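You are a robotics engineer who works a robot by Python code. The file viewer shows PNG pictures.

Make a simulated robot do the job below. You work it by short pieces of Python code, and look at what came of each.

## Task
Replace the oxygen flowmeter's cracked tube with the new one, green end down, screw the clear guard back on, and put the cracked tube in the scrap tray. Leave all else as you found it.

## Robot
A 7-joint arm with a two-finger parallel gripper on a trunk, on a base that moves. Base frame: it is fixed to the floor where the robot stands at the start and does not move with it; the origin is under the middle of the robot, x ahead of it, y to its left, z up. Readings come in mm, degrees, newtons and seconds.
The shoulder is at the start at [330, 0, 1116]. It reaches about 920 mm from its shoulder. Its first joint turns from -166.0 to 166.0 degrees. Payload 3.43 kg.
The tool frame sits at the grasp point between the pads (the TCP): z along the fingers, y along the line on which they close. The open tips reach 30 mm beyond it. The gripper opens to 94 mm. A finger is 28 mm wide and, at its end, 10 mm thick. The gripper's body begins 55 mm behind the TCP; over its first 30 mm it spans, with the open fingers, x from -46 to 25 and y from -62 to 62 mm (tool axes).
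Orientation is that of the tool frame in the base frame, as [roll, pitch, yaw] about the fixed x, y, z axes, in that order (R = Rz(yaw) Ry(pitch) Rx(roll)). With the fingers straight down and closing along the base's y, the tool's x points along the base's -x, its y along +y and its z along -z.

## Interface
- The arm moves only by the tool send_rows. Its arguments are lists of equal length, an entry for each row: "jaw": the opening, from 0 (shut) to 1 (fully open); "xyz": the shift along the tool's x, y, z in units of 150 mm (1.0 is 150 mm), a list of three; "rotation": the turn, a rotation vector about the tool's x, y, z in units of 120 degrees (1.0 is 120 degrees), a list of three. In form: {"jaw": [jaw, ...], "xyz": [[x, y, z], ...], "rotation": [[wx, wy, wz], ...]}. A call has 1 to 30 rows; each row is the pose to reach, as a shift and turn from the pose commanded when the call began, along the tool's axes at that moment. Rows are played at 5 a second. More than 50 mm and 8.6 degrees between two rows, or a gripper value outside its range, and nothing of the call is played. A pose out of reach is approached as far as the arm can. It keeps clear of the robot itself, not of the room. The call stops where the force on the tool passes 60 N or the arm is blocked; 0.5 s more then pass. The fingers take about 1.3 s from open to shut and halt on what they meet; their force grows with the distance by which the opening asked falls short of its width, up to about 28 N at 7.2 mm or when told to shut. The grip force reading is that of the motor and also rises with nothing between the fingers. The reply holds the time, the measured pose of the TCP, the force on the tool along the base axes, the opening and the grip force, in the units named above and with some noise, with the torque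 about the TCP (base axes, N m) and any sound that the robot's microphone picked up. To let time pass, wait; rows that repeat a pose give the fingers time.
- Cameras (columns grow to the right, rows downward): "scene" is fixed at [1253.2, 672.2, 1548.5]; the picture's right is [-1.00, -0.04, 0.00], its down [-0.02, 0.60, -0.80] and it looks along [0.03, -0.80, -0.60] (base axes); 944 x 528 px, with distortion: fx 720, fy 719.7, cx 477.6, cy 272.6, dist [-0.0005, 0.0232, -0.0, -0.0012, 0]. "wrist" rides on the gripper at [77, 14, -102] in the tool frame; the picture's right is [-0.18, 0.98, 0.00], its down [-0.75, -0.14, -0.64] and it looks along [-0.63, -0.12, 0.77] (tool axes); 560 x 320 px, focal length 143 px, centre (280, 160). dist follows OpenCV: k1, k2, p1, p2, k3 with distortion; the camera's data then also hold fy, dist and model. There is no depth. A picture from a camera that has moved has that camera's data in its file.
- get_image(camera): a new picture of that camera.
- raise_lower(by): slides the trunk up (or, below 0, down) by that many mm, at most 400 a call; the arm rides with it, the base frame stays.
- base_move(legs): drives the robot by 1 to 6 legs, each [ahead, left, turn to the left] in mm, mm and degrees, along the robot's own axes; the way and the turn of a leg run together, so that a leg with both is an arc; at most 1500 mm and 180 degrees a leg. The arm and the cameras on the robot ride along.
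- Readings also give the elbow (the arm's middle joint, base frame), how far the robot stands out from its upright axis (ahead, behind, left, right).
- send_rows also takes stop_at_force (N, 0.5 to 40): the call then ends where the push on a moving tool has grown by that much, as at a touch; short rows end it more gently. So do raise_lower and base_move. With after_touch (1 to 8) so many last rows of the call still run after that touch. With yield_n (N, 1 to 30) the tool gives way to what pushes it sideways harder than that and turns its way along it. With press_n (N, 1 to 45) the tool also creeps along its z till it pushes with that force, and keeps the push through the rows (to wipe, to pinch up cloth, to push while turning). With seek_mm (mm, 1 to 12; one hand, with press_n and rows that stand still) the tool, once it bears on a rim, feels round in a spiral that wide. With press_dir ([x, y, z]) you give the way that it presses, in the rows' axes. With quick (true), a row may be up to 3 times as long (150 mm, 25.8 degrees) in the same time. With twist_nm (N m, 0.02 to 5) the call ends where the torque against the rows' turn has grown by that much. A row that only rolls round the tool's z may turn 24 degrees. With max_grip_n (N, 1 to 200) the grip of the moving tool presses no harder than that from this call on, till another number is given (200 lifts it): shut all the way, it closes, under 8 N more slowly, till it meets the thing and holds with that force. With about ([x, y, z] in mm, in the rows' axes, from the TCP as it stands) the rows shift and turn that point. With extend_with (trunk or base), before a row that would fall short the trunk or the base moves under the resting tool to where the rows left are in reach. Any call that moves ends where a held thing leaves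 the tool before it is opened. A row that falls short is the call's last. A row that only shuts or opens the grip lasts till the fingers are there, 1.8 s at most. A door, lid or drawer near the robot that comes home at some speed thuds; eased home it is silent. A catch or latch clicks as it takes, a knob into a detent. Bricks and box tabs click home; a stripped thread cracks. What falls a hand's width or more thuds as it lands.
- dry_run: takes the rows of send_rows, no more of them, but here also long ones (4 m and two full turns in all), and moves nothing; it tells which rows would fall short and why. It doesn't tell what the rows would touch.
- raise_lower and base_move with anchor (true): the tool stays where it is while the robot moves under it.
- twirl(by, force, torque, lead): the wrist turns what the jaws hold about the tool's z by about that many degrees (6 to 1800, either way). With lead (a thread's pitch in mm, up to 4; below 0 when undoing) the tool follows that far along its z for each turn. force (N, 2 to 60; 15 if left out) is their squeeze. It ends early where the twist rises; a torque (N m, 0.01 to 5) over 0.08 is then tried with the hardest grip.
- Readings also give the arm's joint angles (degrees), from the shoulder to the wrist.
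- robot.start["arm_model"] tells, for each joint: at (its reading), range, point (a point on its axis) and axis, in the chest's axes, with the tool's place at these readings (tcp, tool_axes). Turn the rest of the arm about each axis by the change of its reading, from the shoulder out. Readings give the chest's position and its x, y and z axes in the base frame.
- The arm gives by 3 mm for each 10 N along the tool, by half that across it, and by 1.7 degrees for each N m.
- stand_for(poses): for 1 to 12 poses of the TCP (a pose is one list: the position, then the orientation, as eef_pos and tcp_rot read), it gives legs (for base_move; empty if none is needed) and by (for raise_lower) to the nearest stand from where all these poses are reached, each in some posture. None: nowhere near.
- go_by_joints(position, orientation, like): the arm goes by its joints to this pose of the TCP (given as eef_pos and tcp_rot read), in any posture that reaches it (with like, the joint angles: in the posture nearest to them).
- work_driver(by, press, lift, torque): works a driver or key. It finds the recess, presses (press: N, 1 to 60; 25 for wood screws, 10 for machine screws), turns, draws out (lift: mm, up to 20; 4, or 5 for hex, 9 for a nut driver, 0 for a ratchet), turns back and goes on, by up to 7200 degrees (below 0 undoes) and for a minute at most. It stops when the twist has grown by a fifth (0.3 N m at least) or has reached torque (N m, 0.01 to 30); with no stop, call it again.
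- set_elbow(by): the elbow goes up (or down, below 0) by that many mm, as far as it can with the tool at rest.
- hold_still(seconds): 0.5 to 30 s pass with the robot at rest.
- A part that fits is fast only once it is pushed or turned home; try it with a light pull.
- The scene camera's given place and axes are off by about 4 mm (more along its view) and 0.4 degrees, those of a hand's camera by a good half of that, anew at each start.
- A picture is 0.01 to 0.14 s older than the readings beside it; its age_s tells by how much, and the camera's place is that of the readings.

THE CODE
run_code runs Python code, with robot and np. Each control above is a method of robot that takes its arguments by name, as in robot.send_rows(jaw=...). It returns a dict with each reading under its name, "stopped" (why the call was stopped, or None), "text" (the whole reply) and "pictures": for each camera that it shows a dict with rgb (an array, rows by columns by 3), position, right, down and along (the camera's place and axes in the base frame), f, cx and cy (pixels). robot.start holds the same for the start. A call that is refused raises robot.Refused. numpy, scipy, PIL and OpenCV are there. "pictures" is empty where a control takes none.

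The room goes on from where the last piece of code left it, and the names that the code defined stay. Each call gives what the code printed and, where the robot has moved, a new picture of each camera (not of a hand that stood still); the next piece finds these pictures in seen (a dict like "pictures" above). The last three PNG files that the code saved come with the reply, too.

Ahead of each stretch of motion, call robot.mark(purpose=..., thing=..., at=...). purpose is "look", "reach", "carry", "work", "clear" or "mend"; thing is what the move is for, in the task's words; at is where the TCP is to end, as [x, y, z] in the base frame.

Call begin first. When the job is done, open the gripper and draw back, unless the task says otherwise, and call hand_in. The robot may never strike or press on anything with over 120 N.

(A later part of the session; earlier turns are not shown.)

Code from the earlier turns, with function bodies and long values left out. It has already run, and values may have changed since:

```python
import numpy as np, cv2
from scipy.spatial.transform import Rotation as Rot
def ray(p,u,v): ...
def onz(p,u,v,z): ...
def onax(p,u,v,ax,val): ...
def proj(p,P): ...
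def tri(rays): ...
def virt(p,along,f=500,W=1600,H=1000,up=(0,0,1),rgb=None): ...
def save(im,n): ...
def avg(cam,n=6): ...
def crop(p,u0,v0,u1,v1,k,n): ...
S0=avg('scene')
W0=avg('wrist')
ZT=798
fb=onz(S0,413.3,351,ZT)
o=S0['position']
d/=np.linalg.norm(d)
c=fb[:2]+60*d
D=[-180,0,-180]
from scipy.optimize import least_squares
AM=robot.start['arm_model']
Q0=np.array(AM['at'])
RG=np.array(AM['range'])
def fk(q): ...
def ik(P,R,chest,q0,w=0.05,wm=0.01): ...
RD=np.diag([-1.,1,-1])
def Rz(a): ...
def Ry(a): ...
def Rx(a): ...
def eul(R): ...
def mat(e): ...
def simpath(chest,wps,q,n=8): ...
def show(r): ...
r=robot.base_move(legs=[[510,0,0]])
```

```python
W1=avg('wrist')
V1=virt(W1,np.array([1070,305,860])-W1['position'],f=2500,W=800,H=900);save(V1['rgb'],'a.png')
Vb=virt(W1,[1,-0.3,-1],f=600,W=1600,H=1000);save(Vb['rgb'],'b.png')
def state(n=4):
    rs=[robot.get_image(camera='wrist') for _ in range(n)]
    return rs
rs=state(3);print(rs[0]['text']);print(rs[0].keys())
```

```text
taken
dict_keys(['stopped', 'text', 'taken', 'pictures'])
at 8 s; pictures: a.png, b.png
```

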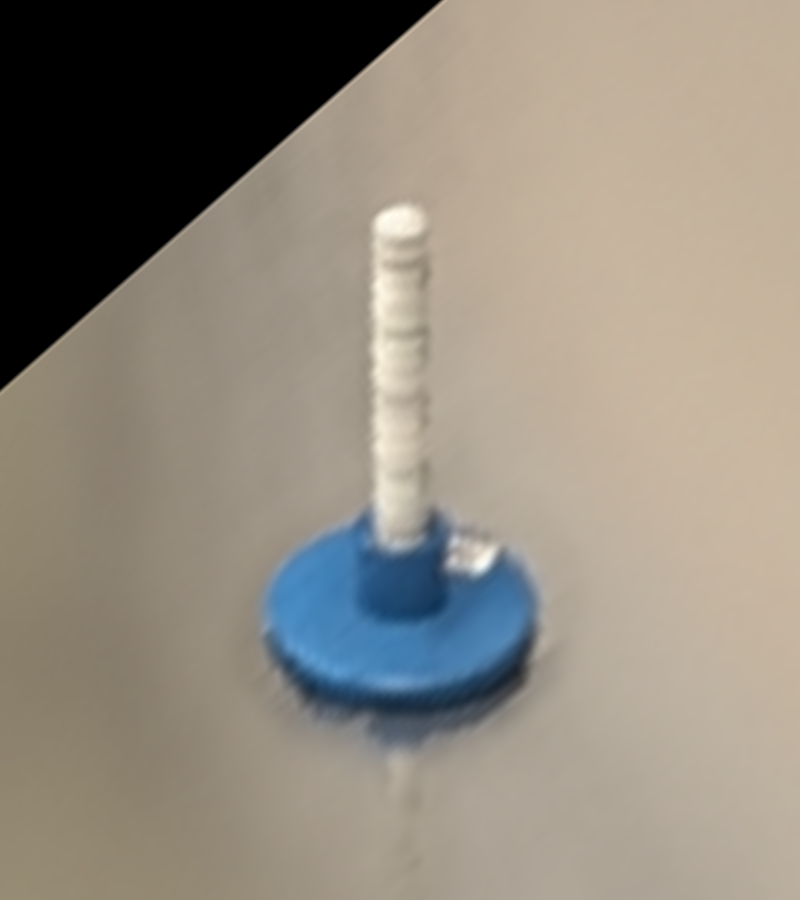

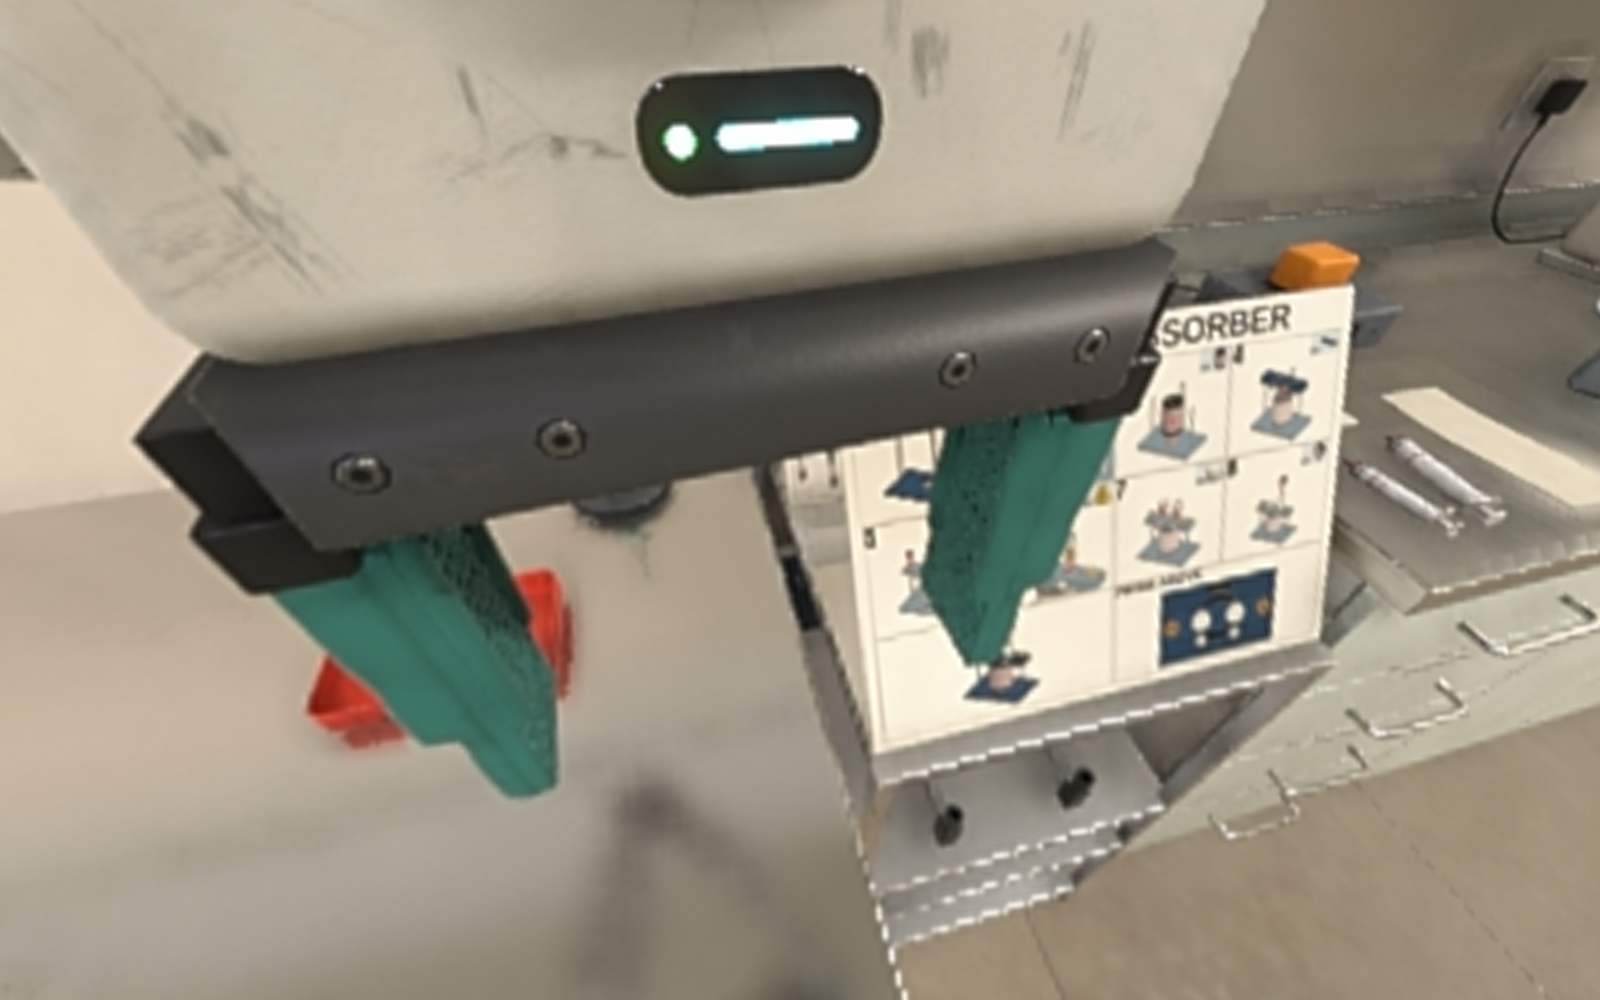

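```python
Va=virt(W0,[1,0.85,-0.4],f=1300,W=1200,H=900)
print('holder',tri([ray(Va,703,412),ray(V1,402,603)]),tri([ray(Va,703,376),ray(V1,402,530)]))
H=tri([ray(Va,703,412),ray(V1,402,603)])[0];print('top',onax(V1,401,222,1,H[1]))
print('table corner',tri([ray(S0,727,288),ray(W1,256.5,60.5)]))
from scipy.interpolate import PchipInterpolator
CUR={'P':np.array(r['eef_pos'],float),'R':mat(r['tcp_rot']),'jaw':1.0}
def sync(r):
    CUR['P']=np.array(r['eef_pos'],float);CUR['R']=mat(r['tcp_rot'])
def plan(wps,step=35,rstep=6.5,blend=30,ease=True):
    # wps: list of (P,R,jaw); corners rounded by `blend` mm
    Ps=[CUR['P']];Rs=[CUR['R']];Js=[CUR['jaw']]
    for P,R,j in wps:
        Ps.append(Ps[-1] if P is None else np.array(P,float));Rs.append(Rs[-1] if R is None else R);Js.append(Js[-1] if j is None else j)
    X=np.array([np.r_[CUR['R'].T@(P-CUR['P']),np.degrees(Rot.from_matrix(CUR['R'].T@R).as_rotvec()),j] for P,R,j in zip(Ps,Rs,Js)])
    dist=lambda d:np.maximum(np.linalg.norm(d[...,:3],axis=-1),np.linalg.norm(d[...,3:6],axis=-1)*step/rstep)
    pts=[X[0]]
    for i in range(1,len(X)-1):
        l0=max(dist(X[i]-X[i-1]),1e-6);l1=max(dist(X[i+1]-X[i]),1e-6)
        a=X[i]+(X[i-1]-X[i])*min(blend/l0,.5);b=X[i]+(X[i+1]-X[i])*min(blend/l1,.5)
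        for t in np.linspace(0,1,12): pts.append((1-t)**2*a+2*t*(1-t)*X[i]+t*t*b)
    pts.append(X[-1]);pts=np.array(pts)
    s=np.r_[0,np.cumsum(dist(np.diff(pts,axis=0))+1e-9)];L=s[-1]
    n=1
    while True:
        w=np.ones(n)
        if ease:
            k=np.arange(n);w=np.minimum(1,np.minimum((k+1)/2.5,(n-k)/3.0))
        if (w/w.sum()*L).max()<=step: break
        n+=1
    ss=np.cumsum(w)/w.sum()*L
    Y=np.stack([np.interp(ss,s,pts[:,k]) for k in range(7)],1)
    return dict(jaw=[float(np.clip(j,0,1)) for j in Y[:,6]],xyz=(Y[:,:3]/150).tolist(),rotation=(Y[:,3:6]/120).tolist()),(Ps[-1],Rs[-1],Js[-1])
def dry(wps,**k):
    rows,_=plan(wps,**k);print(len(rows['jaw']),robot.dry_run(**rows)['text'])
def go(wps,step=35,rstep=6.5,blend=30,ease=True,hold=0,**kw):
    rows,end=plan(wps,step,rstep,blend,ease)
    for _ in range(hold):
        for k in rows: rows[k].append(rows[k][-1])
    r=robot.send_rows(**rows,**kw)
    if r['stopped'] or 'press_n' in kw or 'yield_n' in kw: sync(r);CUR['jaw']=end[2]
    else: CUR['P'],CUR['R'],CUR['jaw']=end
    print(r['text'].split('trunk travel')[0].replace('\n',' | '), '| stopped:',r['stopped'], {k:r[k] for k in r if 'sound' in k or 'mean' in k or 'heard' in k})
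    return r
dry([([1290,-198,1085],RD,0.8),([1387,-190,1050],RD,.7),([1387,-190,985],RD,.7)])
```

```text
holder (array([1068.36,  300.22,  809.8 ]), [np.float64(0.4006765039853348), np.float64(0.40067650398530147)]) (array([1068.34,  300.66,  836.26]), [np.float64(0.7561248149229234), np.float64(0.7561248149228311)])
top [1068.24  300.22  936.17]
table corner (array([ 870.35, -298.1 ,  804.52]), [np.float64(1.3288157443779696), np.float64(1.328815744377946)])
18 every row is in reach
at 8 s; pictures: scene, wrist
```

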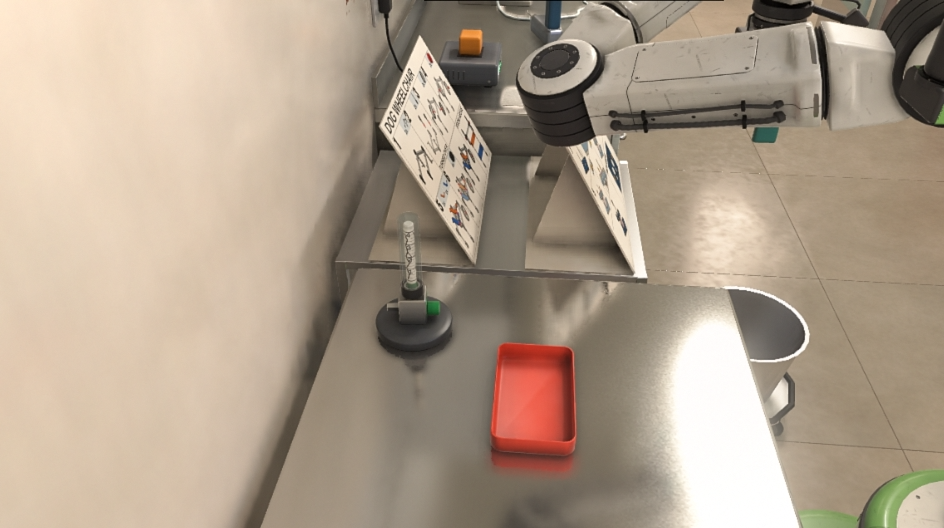

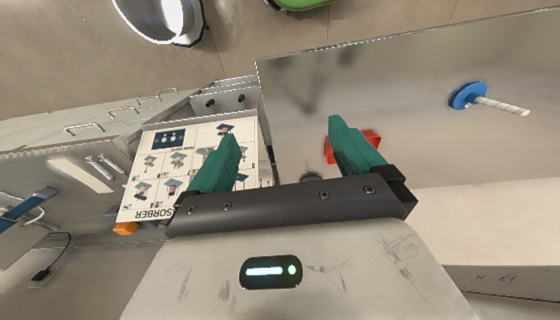

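```python
robot.mark(purpose='reach',thing='clear guard',at=[1387,-184,995])
r=go([([1325,-191,1075],RD,0.8)],step=42)
W2=avg('wrist');S2=avg('scene')
V2=virt(W2,np.array([1387,-184,920])-W2['position'],f=1200,W=800,H=900);save(V2['rgb'],'a.png')
```

```text
time: 10.6 | eef_pos: [1326.6, -193.2, 1077.1] | tcp_rot: [179.8, 0.1, 179.9] | wrist_force: [0.8, 0.4, -0.3] | torque: [0.01, -0.02, -0.01] | gripper_width: 75.9 | finger_force: 0.2 | joint angles: [-22.8, 84.9, 89.3, 85.5, -84.8, -90.4, -62.5] | elbow: [1196.6, 112.2, 1286.8] | joints allow a turn about the tool's z of: [230.0, -110.0] |  | stopped: None {}
at 11 s; pictures: scene, wrist, a.png
```

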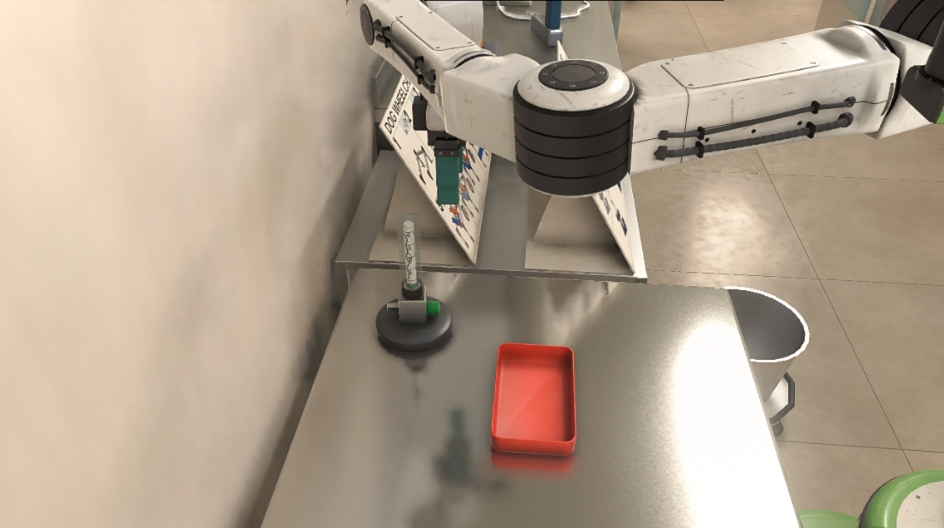

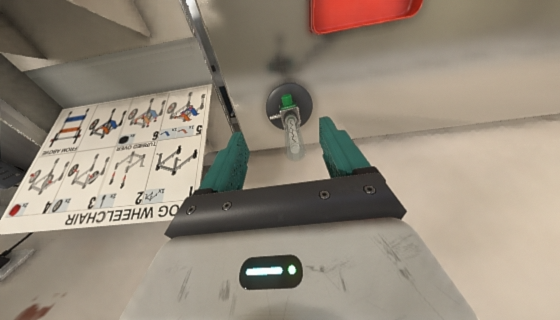

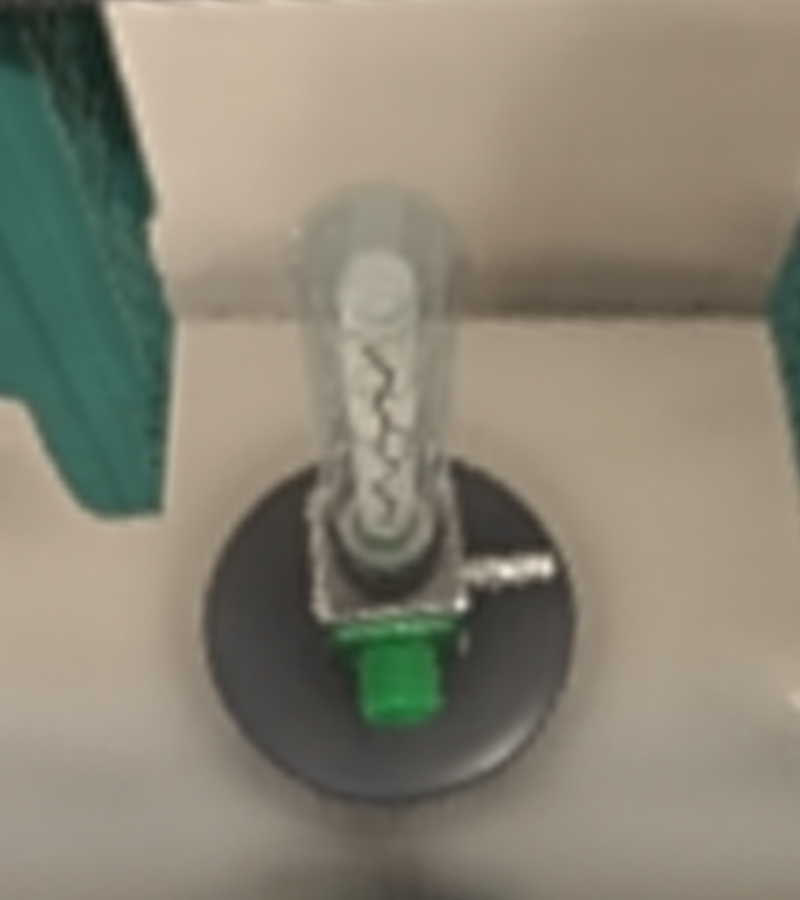

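```python
sc8=lambda u,v:(370+u/8-.5,205+v/8-.5)
for n,a,b in [('tubetop',(378,287),(307,153)),('guardtop',(380,262),(310,102)),('collartop',(387,523),(338,640)),('disc',(390,625),(353,925))]:
    X,e=tri([ray(V2,*a),ray(S0,*sc8(*b))]);print(n,X,e)
print(W2['position'])
crop(S2,400,120,500,230,8,'a.png')
for dx in(-14,14):
  for dy in (38,48,-38): print(dx,dy,(proj(S2,np.array(r['eef_pos'])+[dx,dy,-30])+.5-[400,120])*8)
print('tray',[onz(W2,u,v,832).round() for u,v in [(312,35),(421,15)]])
```

```text
tubetop [1383.96 -180.11  995.13] [np.float64(1.826334391700315), np.float64(1.8263343917003927)]
guardtop [1382.67 -180.68 1005.13] [np.float64(2.1763636082837574), np.float64(2.1763636082833813)]
collartop [1384.51 -180.63  886.59] [np.float64(1.580618237370208), np.float64(1.5806182373704114)]
disc [1383.56 -181.03  815.17] [np.float64(3.6231896839293722), np.float64(3.623189683929261)]
[1248.5 -178.3 1179.6]
-14 38 [464.94 668.66]
-14 48 [461.23 699.94]
-14 -38 [491.19 446.94]
14 38 [298.09 665.21]
14 48 [292.99 696.43]
14 -38 [334.23 443.87]
tray [array([1252., -119.,  832.]), array([1260.,   67.,  832.])]
at 11 s; pictures: a.png
```

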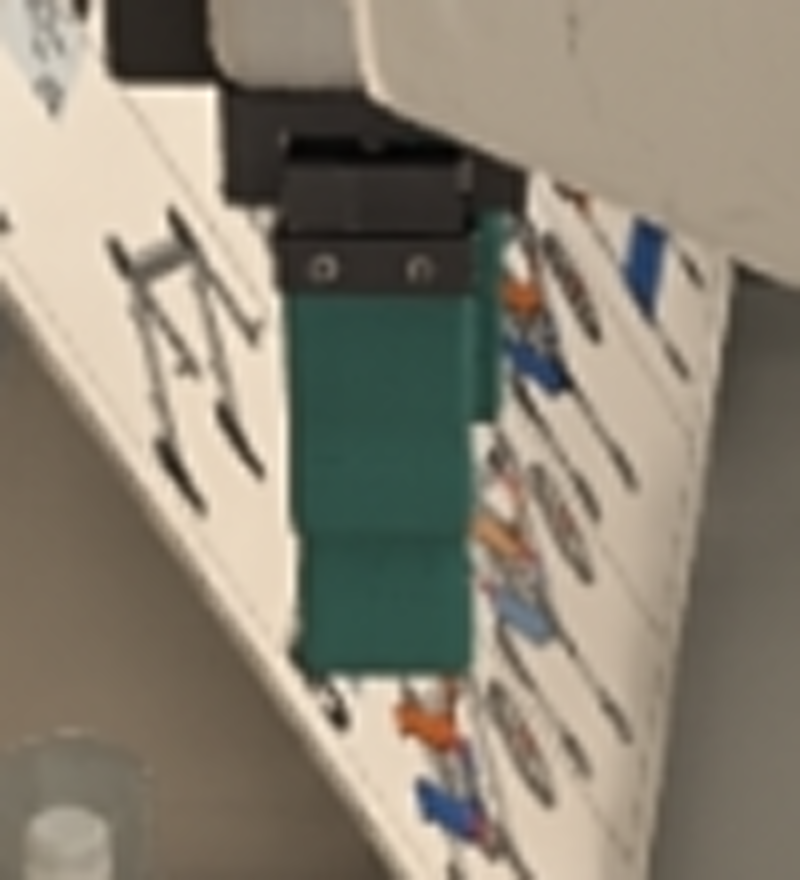

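```python
r=go([([1380,-181.5,1062],RD,0.66),([1386,-180.5,1040],RD,0.62)],step=25,blend=20)
W3=avg('wrist');S3=avg('scene');r3=r
V3=virt(W3,np.array([1386,-180.5,950])-W3['position'],f=1000,W=900,H=900);save(V3['rgb'],'a.png')
crop(S3,365,150,465,300,8,'b.png')
```

```text
time: 11.9 | eef_pos: [1384.2, -181.7, 1043.4] | tcp_rot: [179.8, 0.3, 180.0] | wrist_force: [0.2, 0.2, -0.3] | torque: [0.02, -0.01, -0.03] | gripper_width: 59.3 | finger_force: 0.0 | joint angles: [-19.7, 82.0, 89.5, 71.4, -81.8, -87.9, -51.6] | elbow: [1201.6, 92.1, 1267.3] | joints allow a turn about the tool's z of: [220.0, -120.0] |  | stopped: None {}
at 12 s; pictures: scene, wrist, a.png, b.png
```

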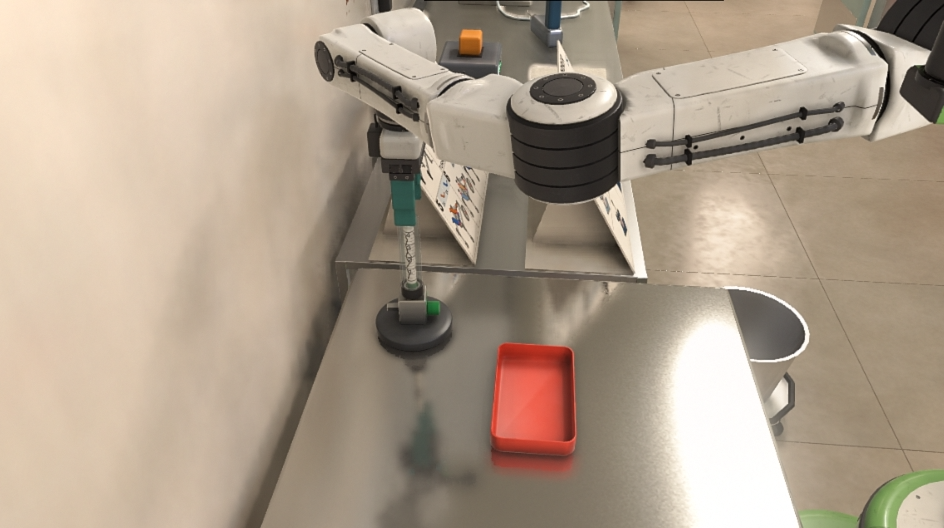

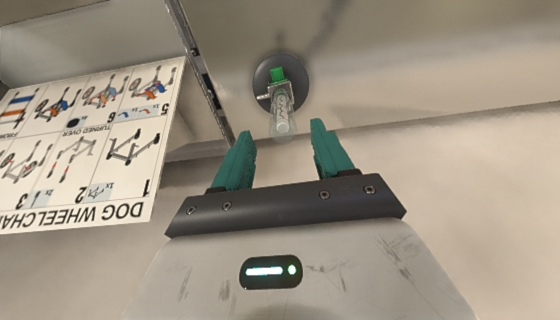

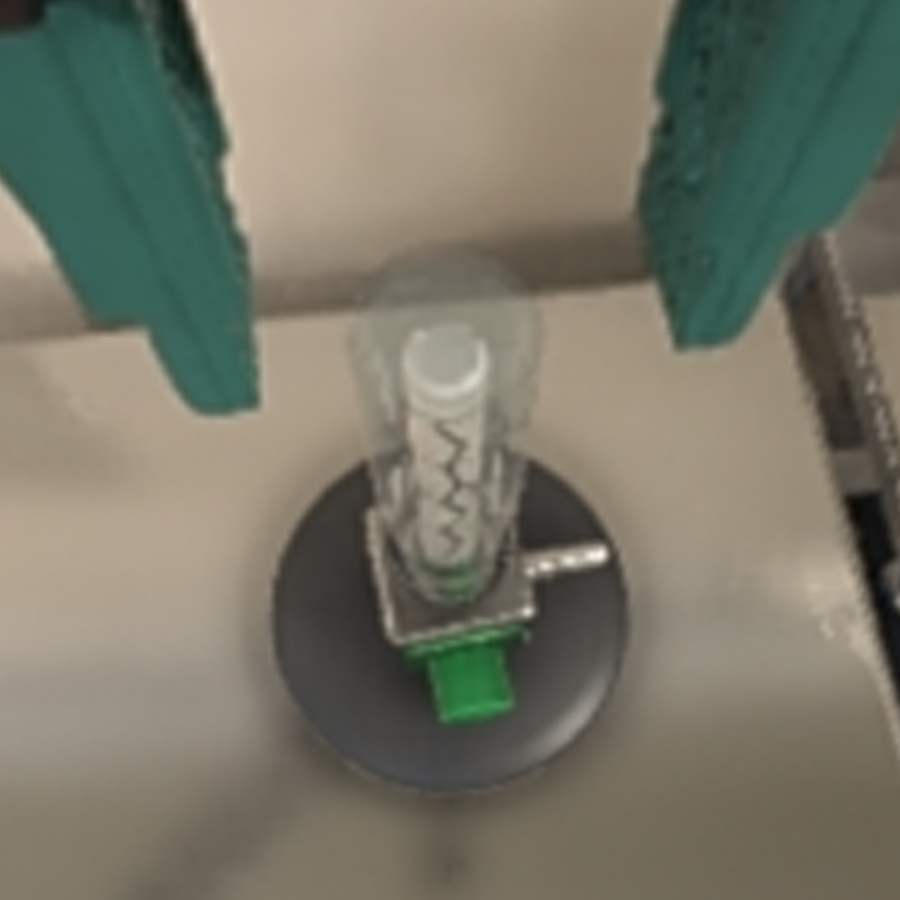

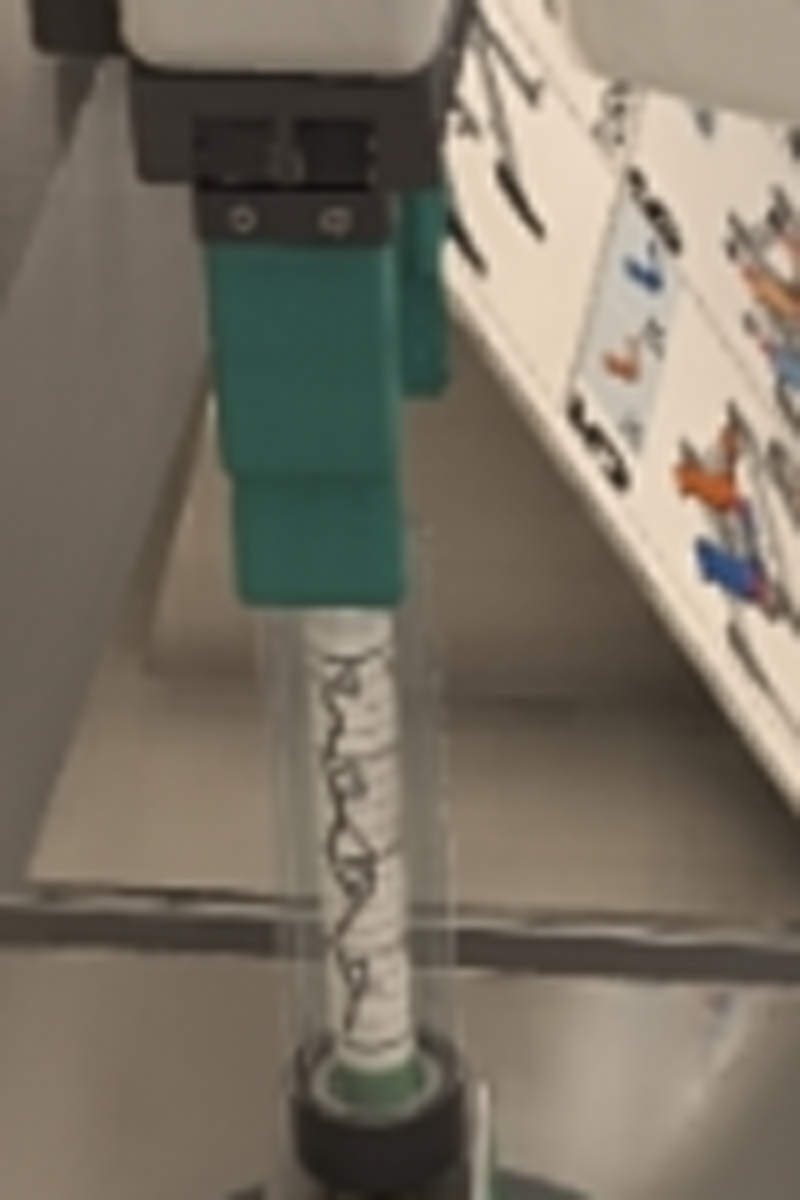

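```python
ps=[robot.get_image(camera='wrist')['pictures']['wrist'] for _ in range(5)]
for p in ps: print(p['position'],np.round(p['along'],4).tolist())
def camR(p): return np.stack([p['right'],p['down'],p['along']],1)
for rr in (robot.start,r3):
    p=rr['pictures'].get('wrist')
    if p is not None:
        R=mat(rr['tcp_rot']);print(R.T@(p['position']-rr['eef_pos']),np.round(R.T@camR(p),4).tolist())
print(tri([ray(V2,378,287),ray(V3,445,360)]),tri([ray(V2,390,625),ray(V3,451,620)]),tri([ray(V2,380,262),ray(V3,446,332)]))
print(onz(V3,445,360,990),onz(V3,451,620,811))
R=mat(r3['tcp_rot'])
for dx in(-14,14):
  for dy in (29.6,39.6,-29.6):
    P=np.array(r3['eef_pos'])+R@[dx,dy,30]
    print(dx,dy,(proj(S3,P)+.5-[365,150])*8,proj(V3,P))
```

```text
[1307.5 -168.5 1144.5] [0.6357, -0.1152, -0.7633]
[1307.5 -168.5 1144.5] [0.6357, -0.1152, -0.7633]
[1307.5 -168.5 1144.5] [0.6357, -0.1152, -0.7633]
[1307.5 -168.5 1144.5] [0.6357, -0.1152, -0.7633]
[1307.5 -168.5 1144.5] [0.6357, -0.1152, -0.7633]
[  77.08   13.63 -102.2 ] [[-0.1868, -0.7525, -0.6316], [0.9824, -0.143, -0.1203], [0.0002, -0.643, 0.7659]]
(array([1388.99, -179.89,  985.26]), [np.float64(0.1833051291053732), np.float64(0.18330512910523297)]) (array([1380.61, -180.26,  812.62]), [np.float64(0.26278299445390274), np.float64(0.2627829944538869)]) (array([1392.82, -180.56,  988.37]), [np.float64(0.29932782165099153), np.float64(0.2993278216509249)])
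[1386.64 -179.72  990.  ] [1380.91 -180.06  811.  ]
-14 29.6 [245.96 596.6 ] [255.18 246.7 ]
-14 39.6 [238.21 628.45] [190.06 254.92]
-14 -29.6 [289.31 418.25] [630.46 199.3 ]
14 29.6 [409.35 600.86] [270.6  410.58]
14 39.6 [402.95 632.76] [200.86 420.08]
14 -29.6 [445.19 422.18] [671.79 355.89]
at 12 s; pictures: none, as the robot has not moved
```

```python
FM=np.array([1386.2,-180.4])
CUR['P']=np.array([1385.0,-181.9,1042.8]);CUR['R']=mat([179.8,0.25,179.95])
r=go([([*FM,988],RD,0.47)],step=18)
W4=avg('wrist');S4=avg('scene');r4=r
V4=virt(W4,np.array([1386,-180.5,960])-W4['position'],f=700,W=900,H=900);save(V4['rgb'],'a.png')
crop(S4,365,190,465,340,8,'b.png')
print(onz(W4,*proj(W4,[*FM,990]),990),proj(V4,[*FM,990]),proj(V4,[*FM,1001]))
```

```text
time: 13.5 | eef_pos: [1387.9, -182.1, 987.8] | tcp_rot: [180.0, -0.3, -180.0] | wrist_force: [-0.9, 0.4, 0.3] | torque: [-0.02, -0.02, 0.01] | gripper_width: 45.9 | finger_force: 0.1 | joint angles: [-18.9, 78.1, 92.7, 67.9, -80.1, -83.2, -49.7] | elbow: [1196.1, 86.3, 1238.2] | joints allow a turn about the tool's z of: [220.0, -120.0] |  | stopped: None {}
[1386.19 -180.39  990.  ] [449.26 364.24] [449.2  323.58]
at 13 s; pictures: scene, wrist, a.png, b.png
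```

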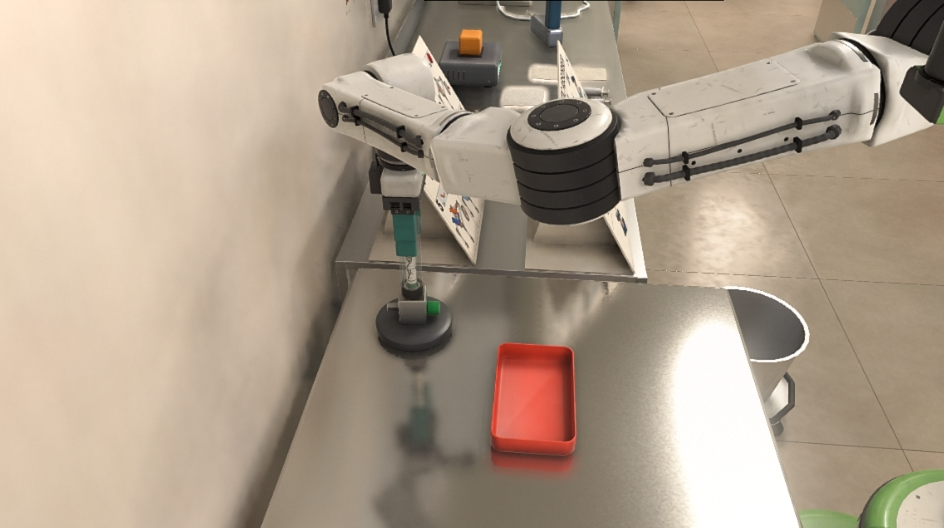

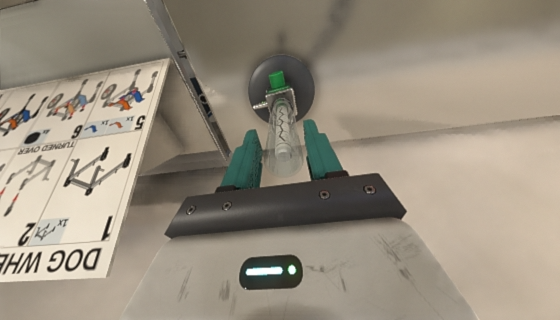

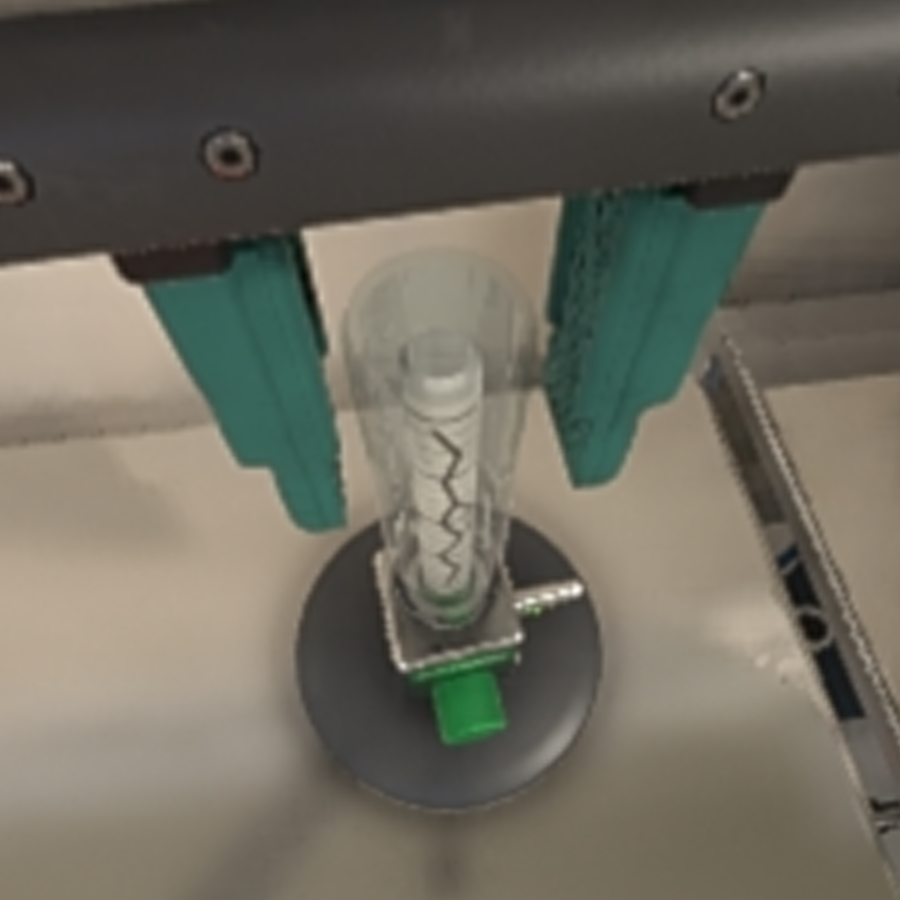

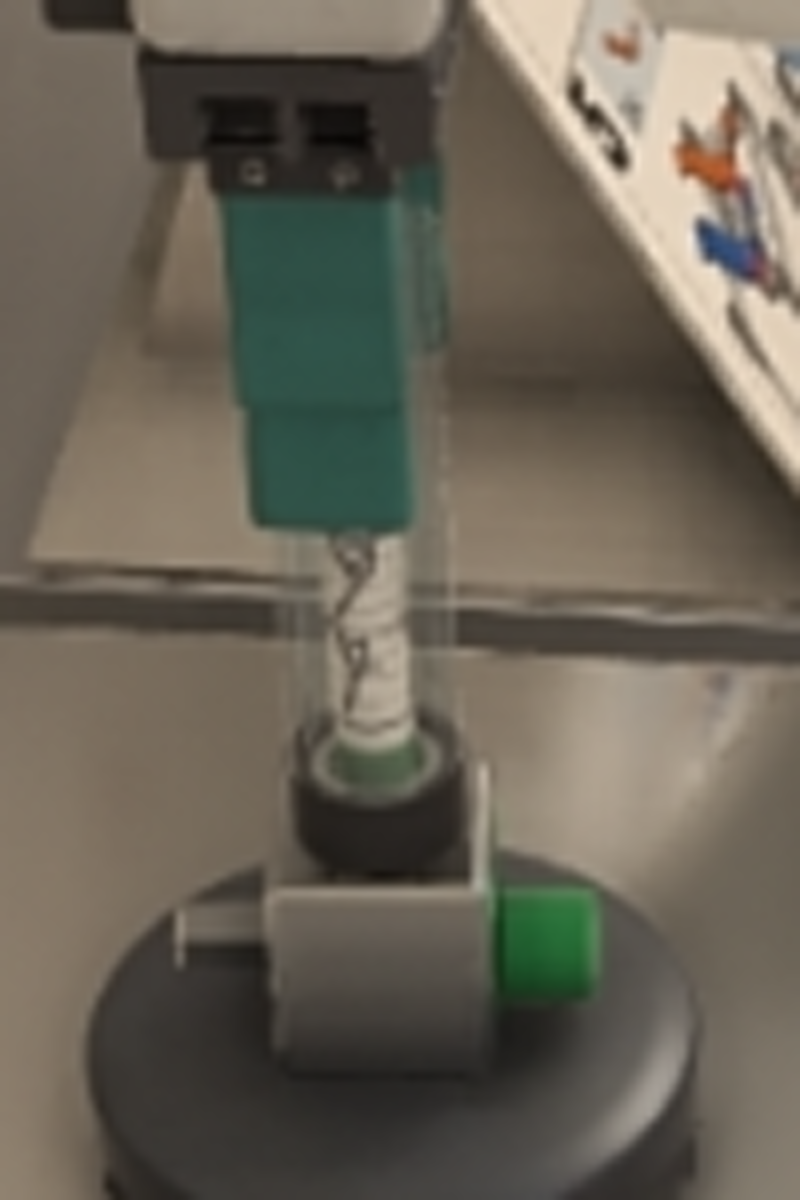

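```python
FM=np.array([1386.3,-179.9])
CUR['P']=np.array([1387.6,-182.1,988.])
rows,end=plan([([*FM,988],RD,0.40)])
rows['jaw'].append(0.0);rows['xyz'].append(rows['xyz'][-1]);rows['rotation'].append(rows['rotation'][-1])
r=robot.send_rows(**rows,max_grip_n=18);CUR['P']=end[0];CUR['jaw']=0
print(r['text'])
W5=avg('wrist');S5=avg('scene');r5=r
V5=virt(W5,np.array([1386,-180.5,960])-W5['position'],f=700,W=900,H=900);save(V5['rgb'],'a.png')
crop(S5,365,190,465,340,8,'b.png')
```

```text
time: 14.5
eef_pos: [1385.1, -180.1, 988.0]
tcp_rot: [180.0, -0.2, 179.9]
wrist_force: [2.7, 0.0, 0.7]
torque: [0.01, 0.0, -0.03]
gripper_width: 33.0
finger_force: 16.3
joint angles: [-19.3, 78.1, 92.7, 68.7, -79.9, -83.3, -50.0]
elbow: [1197.3, 86.4, 1238.5]
joints allow a turn about the tool's z of: [220.0, -120.0]
trunk travel left (down, up): [-512.0, 98.0]
robot x, y, heading: [513.8, 1.5, 0.2]
stands out: [971.0, 450.0, 290.0, 290.0]
chest position: [842.9, 1.6, 1316.9]
chest axes: [[1.0, 0.0031, -0.0003], [-0.0031, 1.0, 0.0], [0.0003, 0.0, 1.0]]
at 15 s; pictures: scene, wrist, a.png, b.png
```

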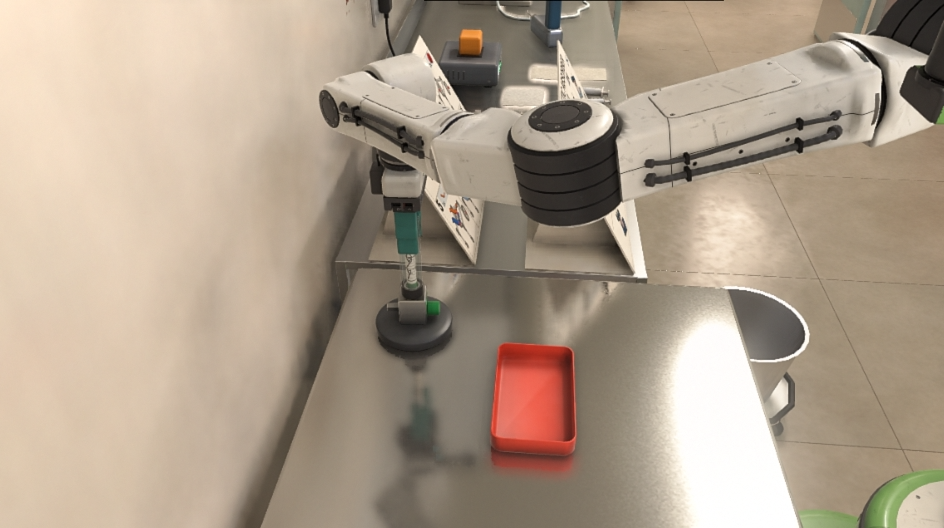

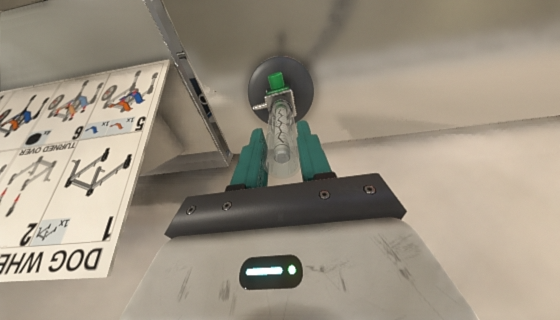

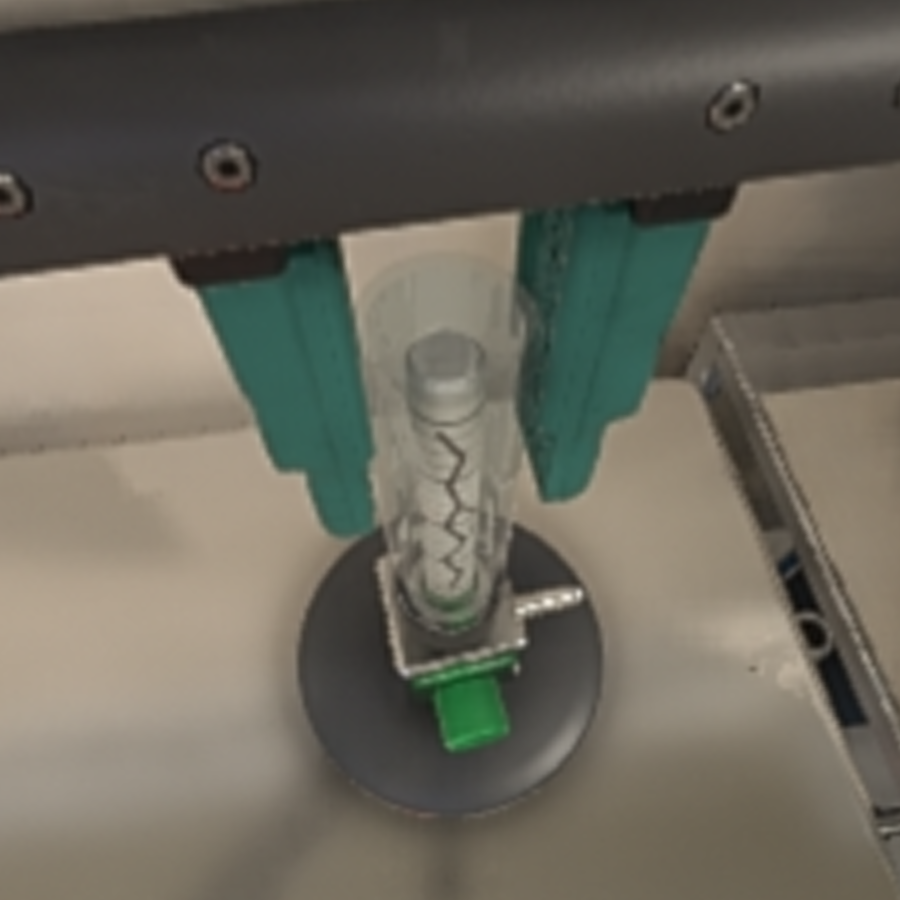

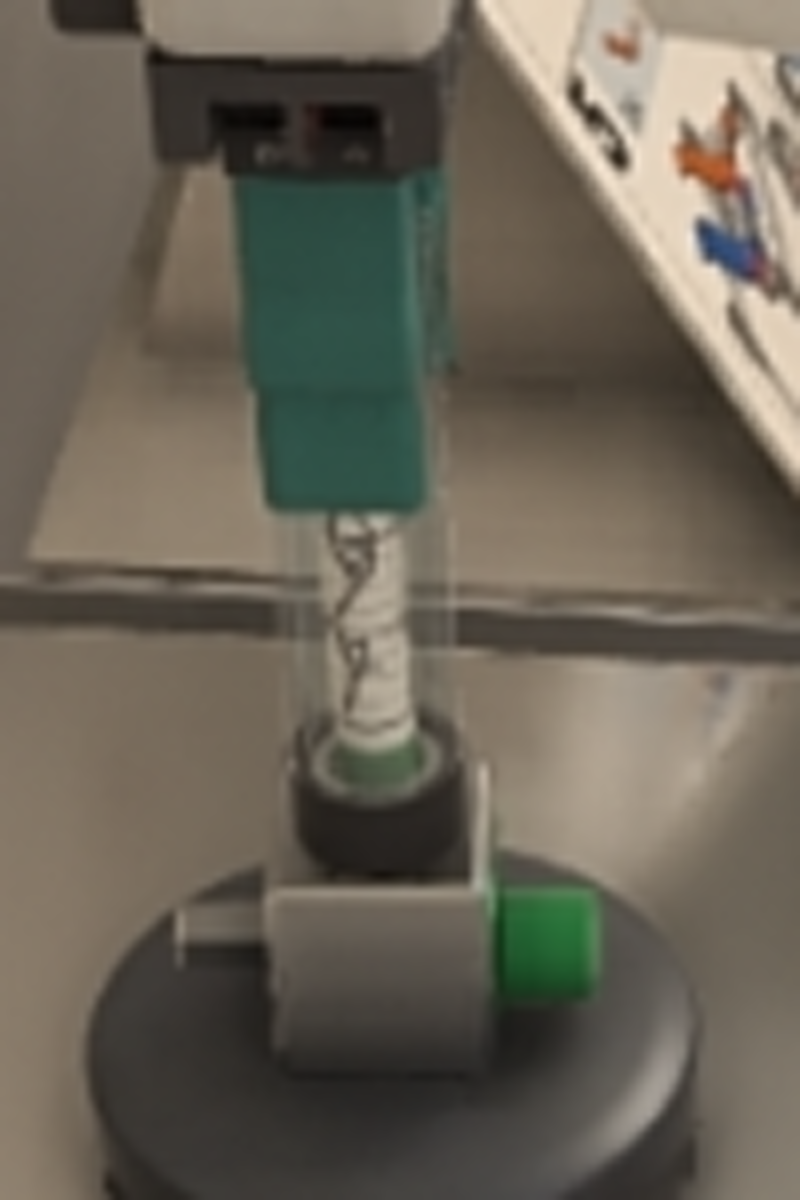

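```python
robot.mark(purpose='work',thing='clear guard',at=[1386,-180,992])
r=go([([*FM,988.2],Rz(24)@RD,0)],rstep=7,twist_nm=0.7)
S6=avg('scene',3);crop(S6,365,190,465,360,6,'b.png')
```

```text
time: 16.0 | eef_pos: [1385.2, -180.3, 988.2] | tcp_rot: [-180.0, -0.2, -156.2] | wrist_force: [-0.9, -4.7, 0.6] | torque: [0.02, 0.01, -0.07] | gripper_width: 33.0 | finger_force: 16.0 | joint angles: [-19.4, 77.4, 91.6, 68.6, -78.9, -83.9, -73.7] | elbow: [1195.6, 88.5, 1238.3] | joints allow a turn about the tool's z of: [240.0, -100.0] |  | stopped: None {}
at 16 s; pictures: scene, wrist, b.png
```

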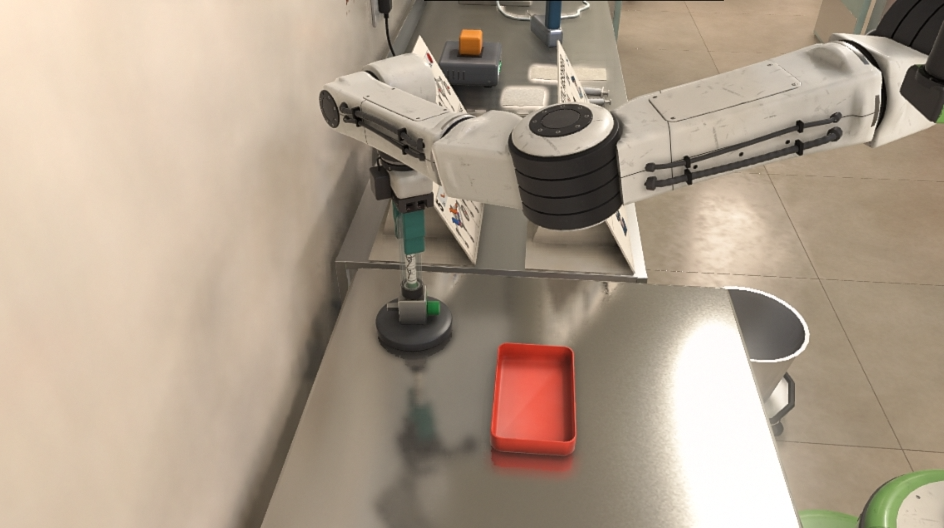

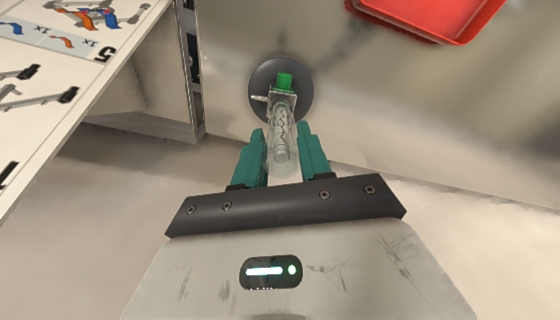

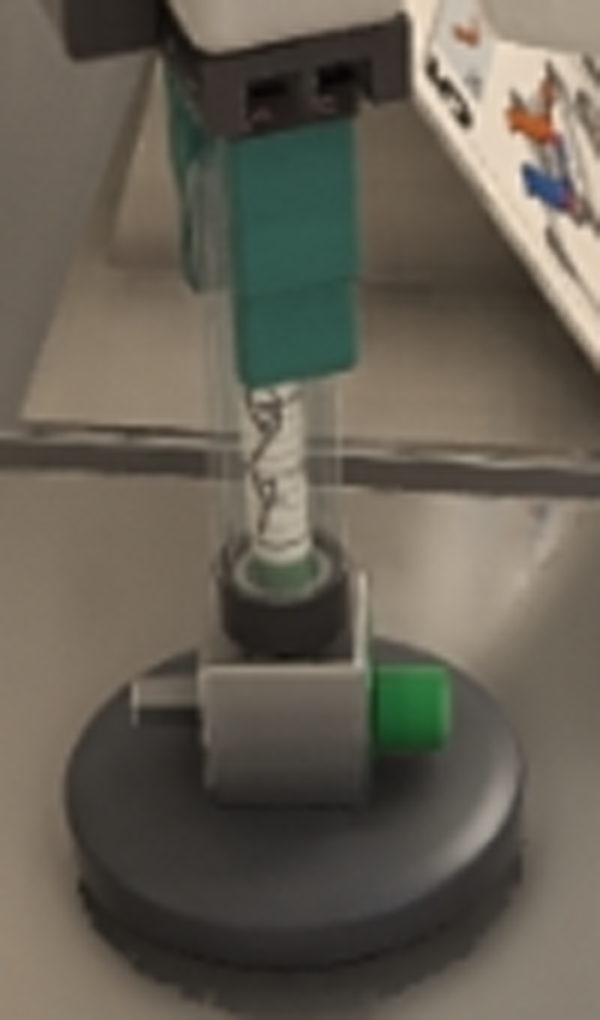

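```python
r=robot.twirl(by=-1440,force=18,torque=0.5,lead=-2.5)
print(r['text']);r7=r
W7=avg('wrist');S7=avg('scene');crop(S7,365,190,465,340,8,'b.png')
```

```text
time: 63.5
eef_pos: [1385.6, -179.3, 1000.1]
tcp_rot: [179.9, 0.4, -75.0]
wrist_force: [0.5, 0.7, -0.9]
torque: [-0.03, 0.02, 0.01]
gripper_width: 33.0
finger_force: 15.7
joint angles: [-7.4, 49.1, 36.0, 75.1, -29.0, -115.4, -136.1]
elbow: [1143.4, 20.0, 1094.0]
trunk travel left (down, up): [-511.0, 99.0]
robot x, y, heading: [513.8, 1.5, 0.2]
stands out: [961.0, 450.0, 290.0, 290.0]
chest position: [842.8, 1.1, 1316.3]
chest axes: [[1.0, 0.0031, -0.0002], [-0.0031, 1.0, 0.0], [0.0002, 0.0, 1.0]]
fingers rolled: -1160.0
strokes: 7
stopped: it has come off its thread and is still held
at 64 s; pictures: scene, wrist, b.png
```

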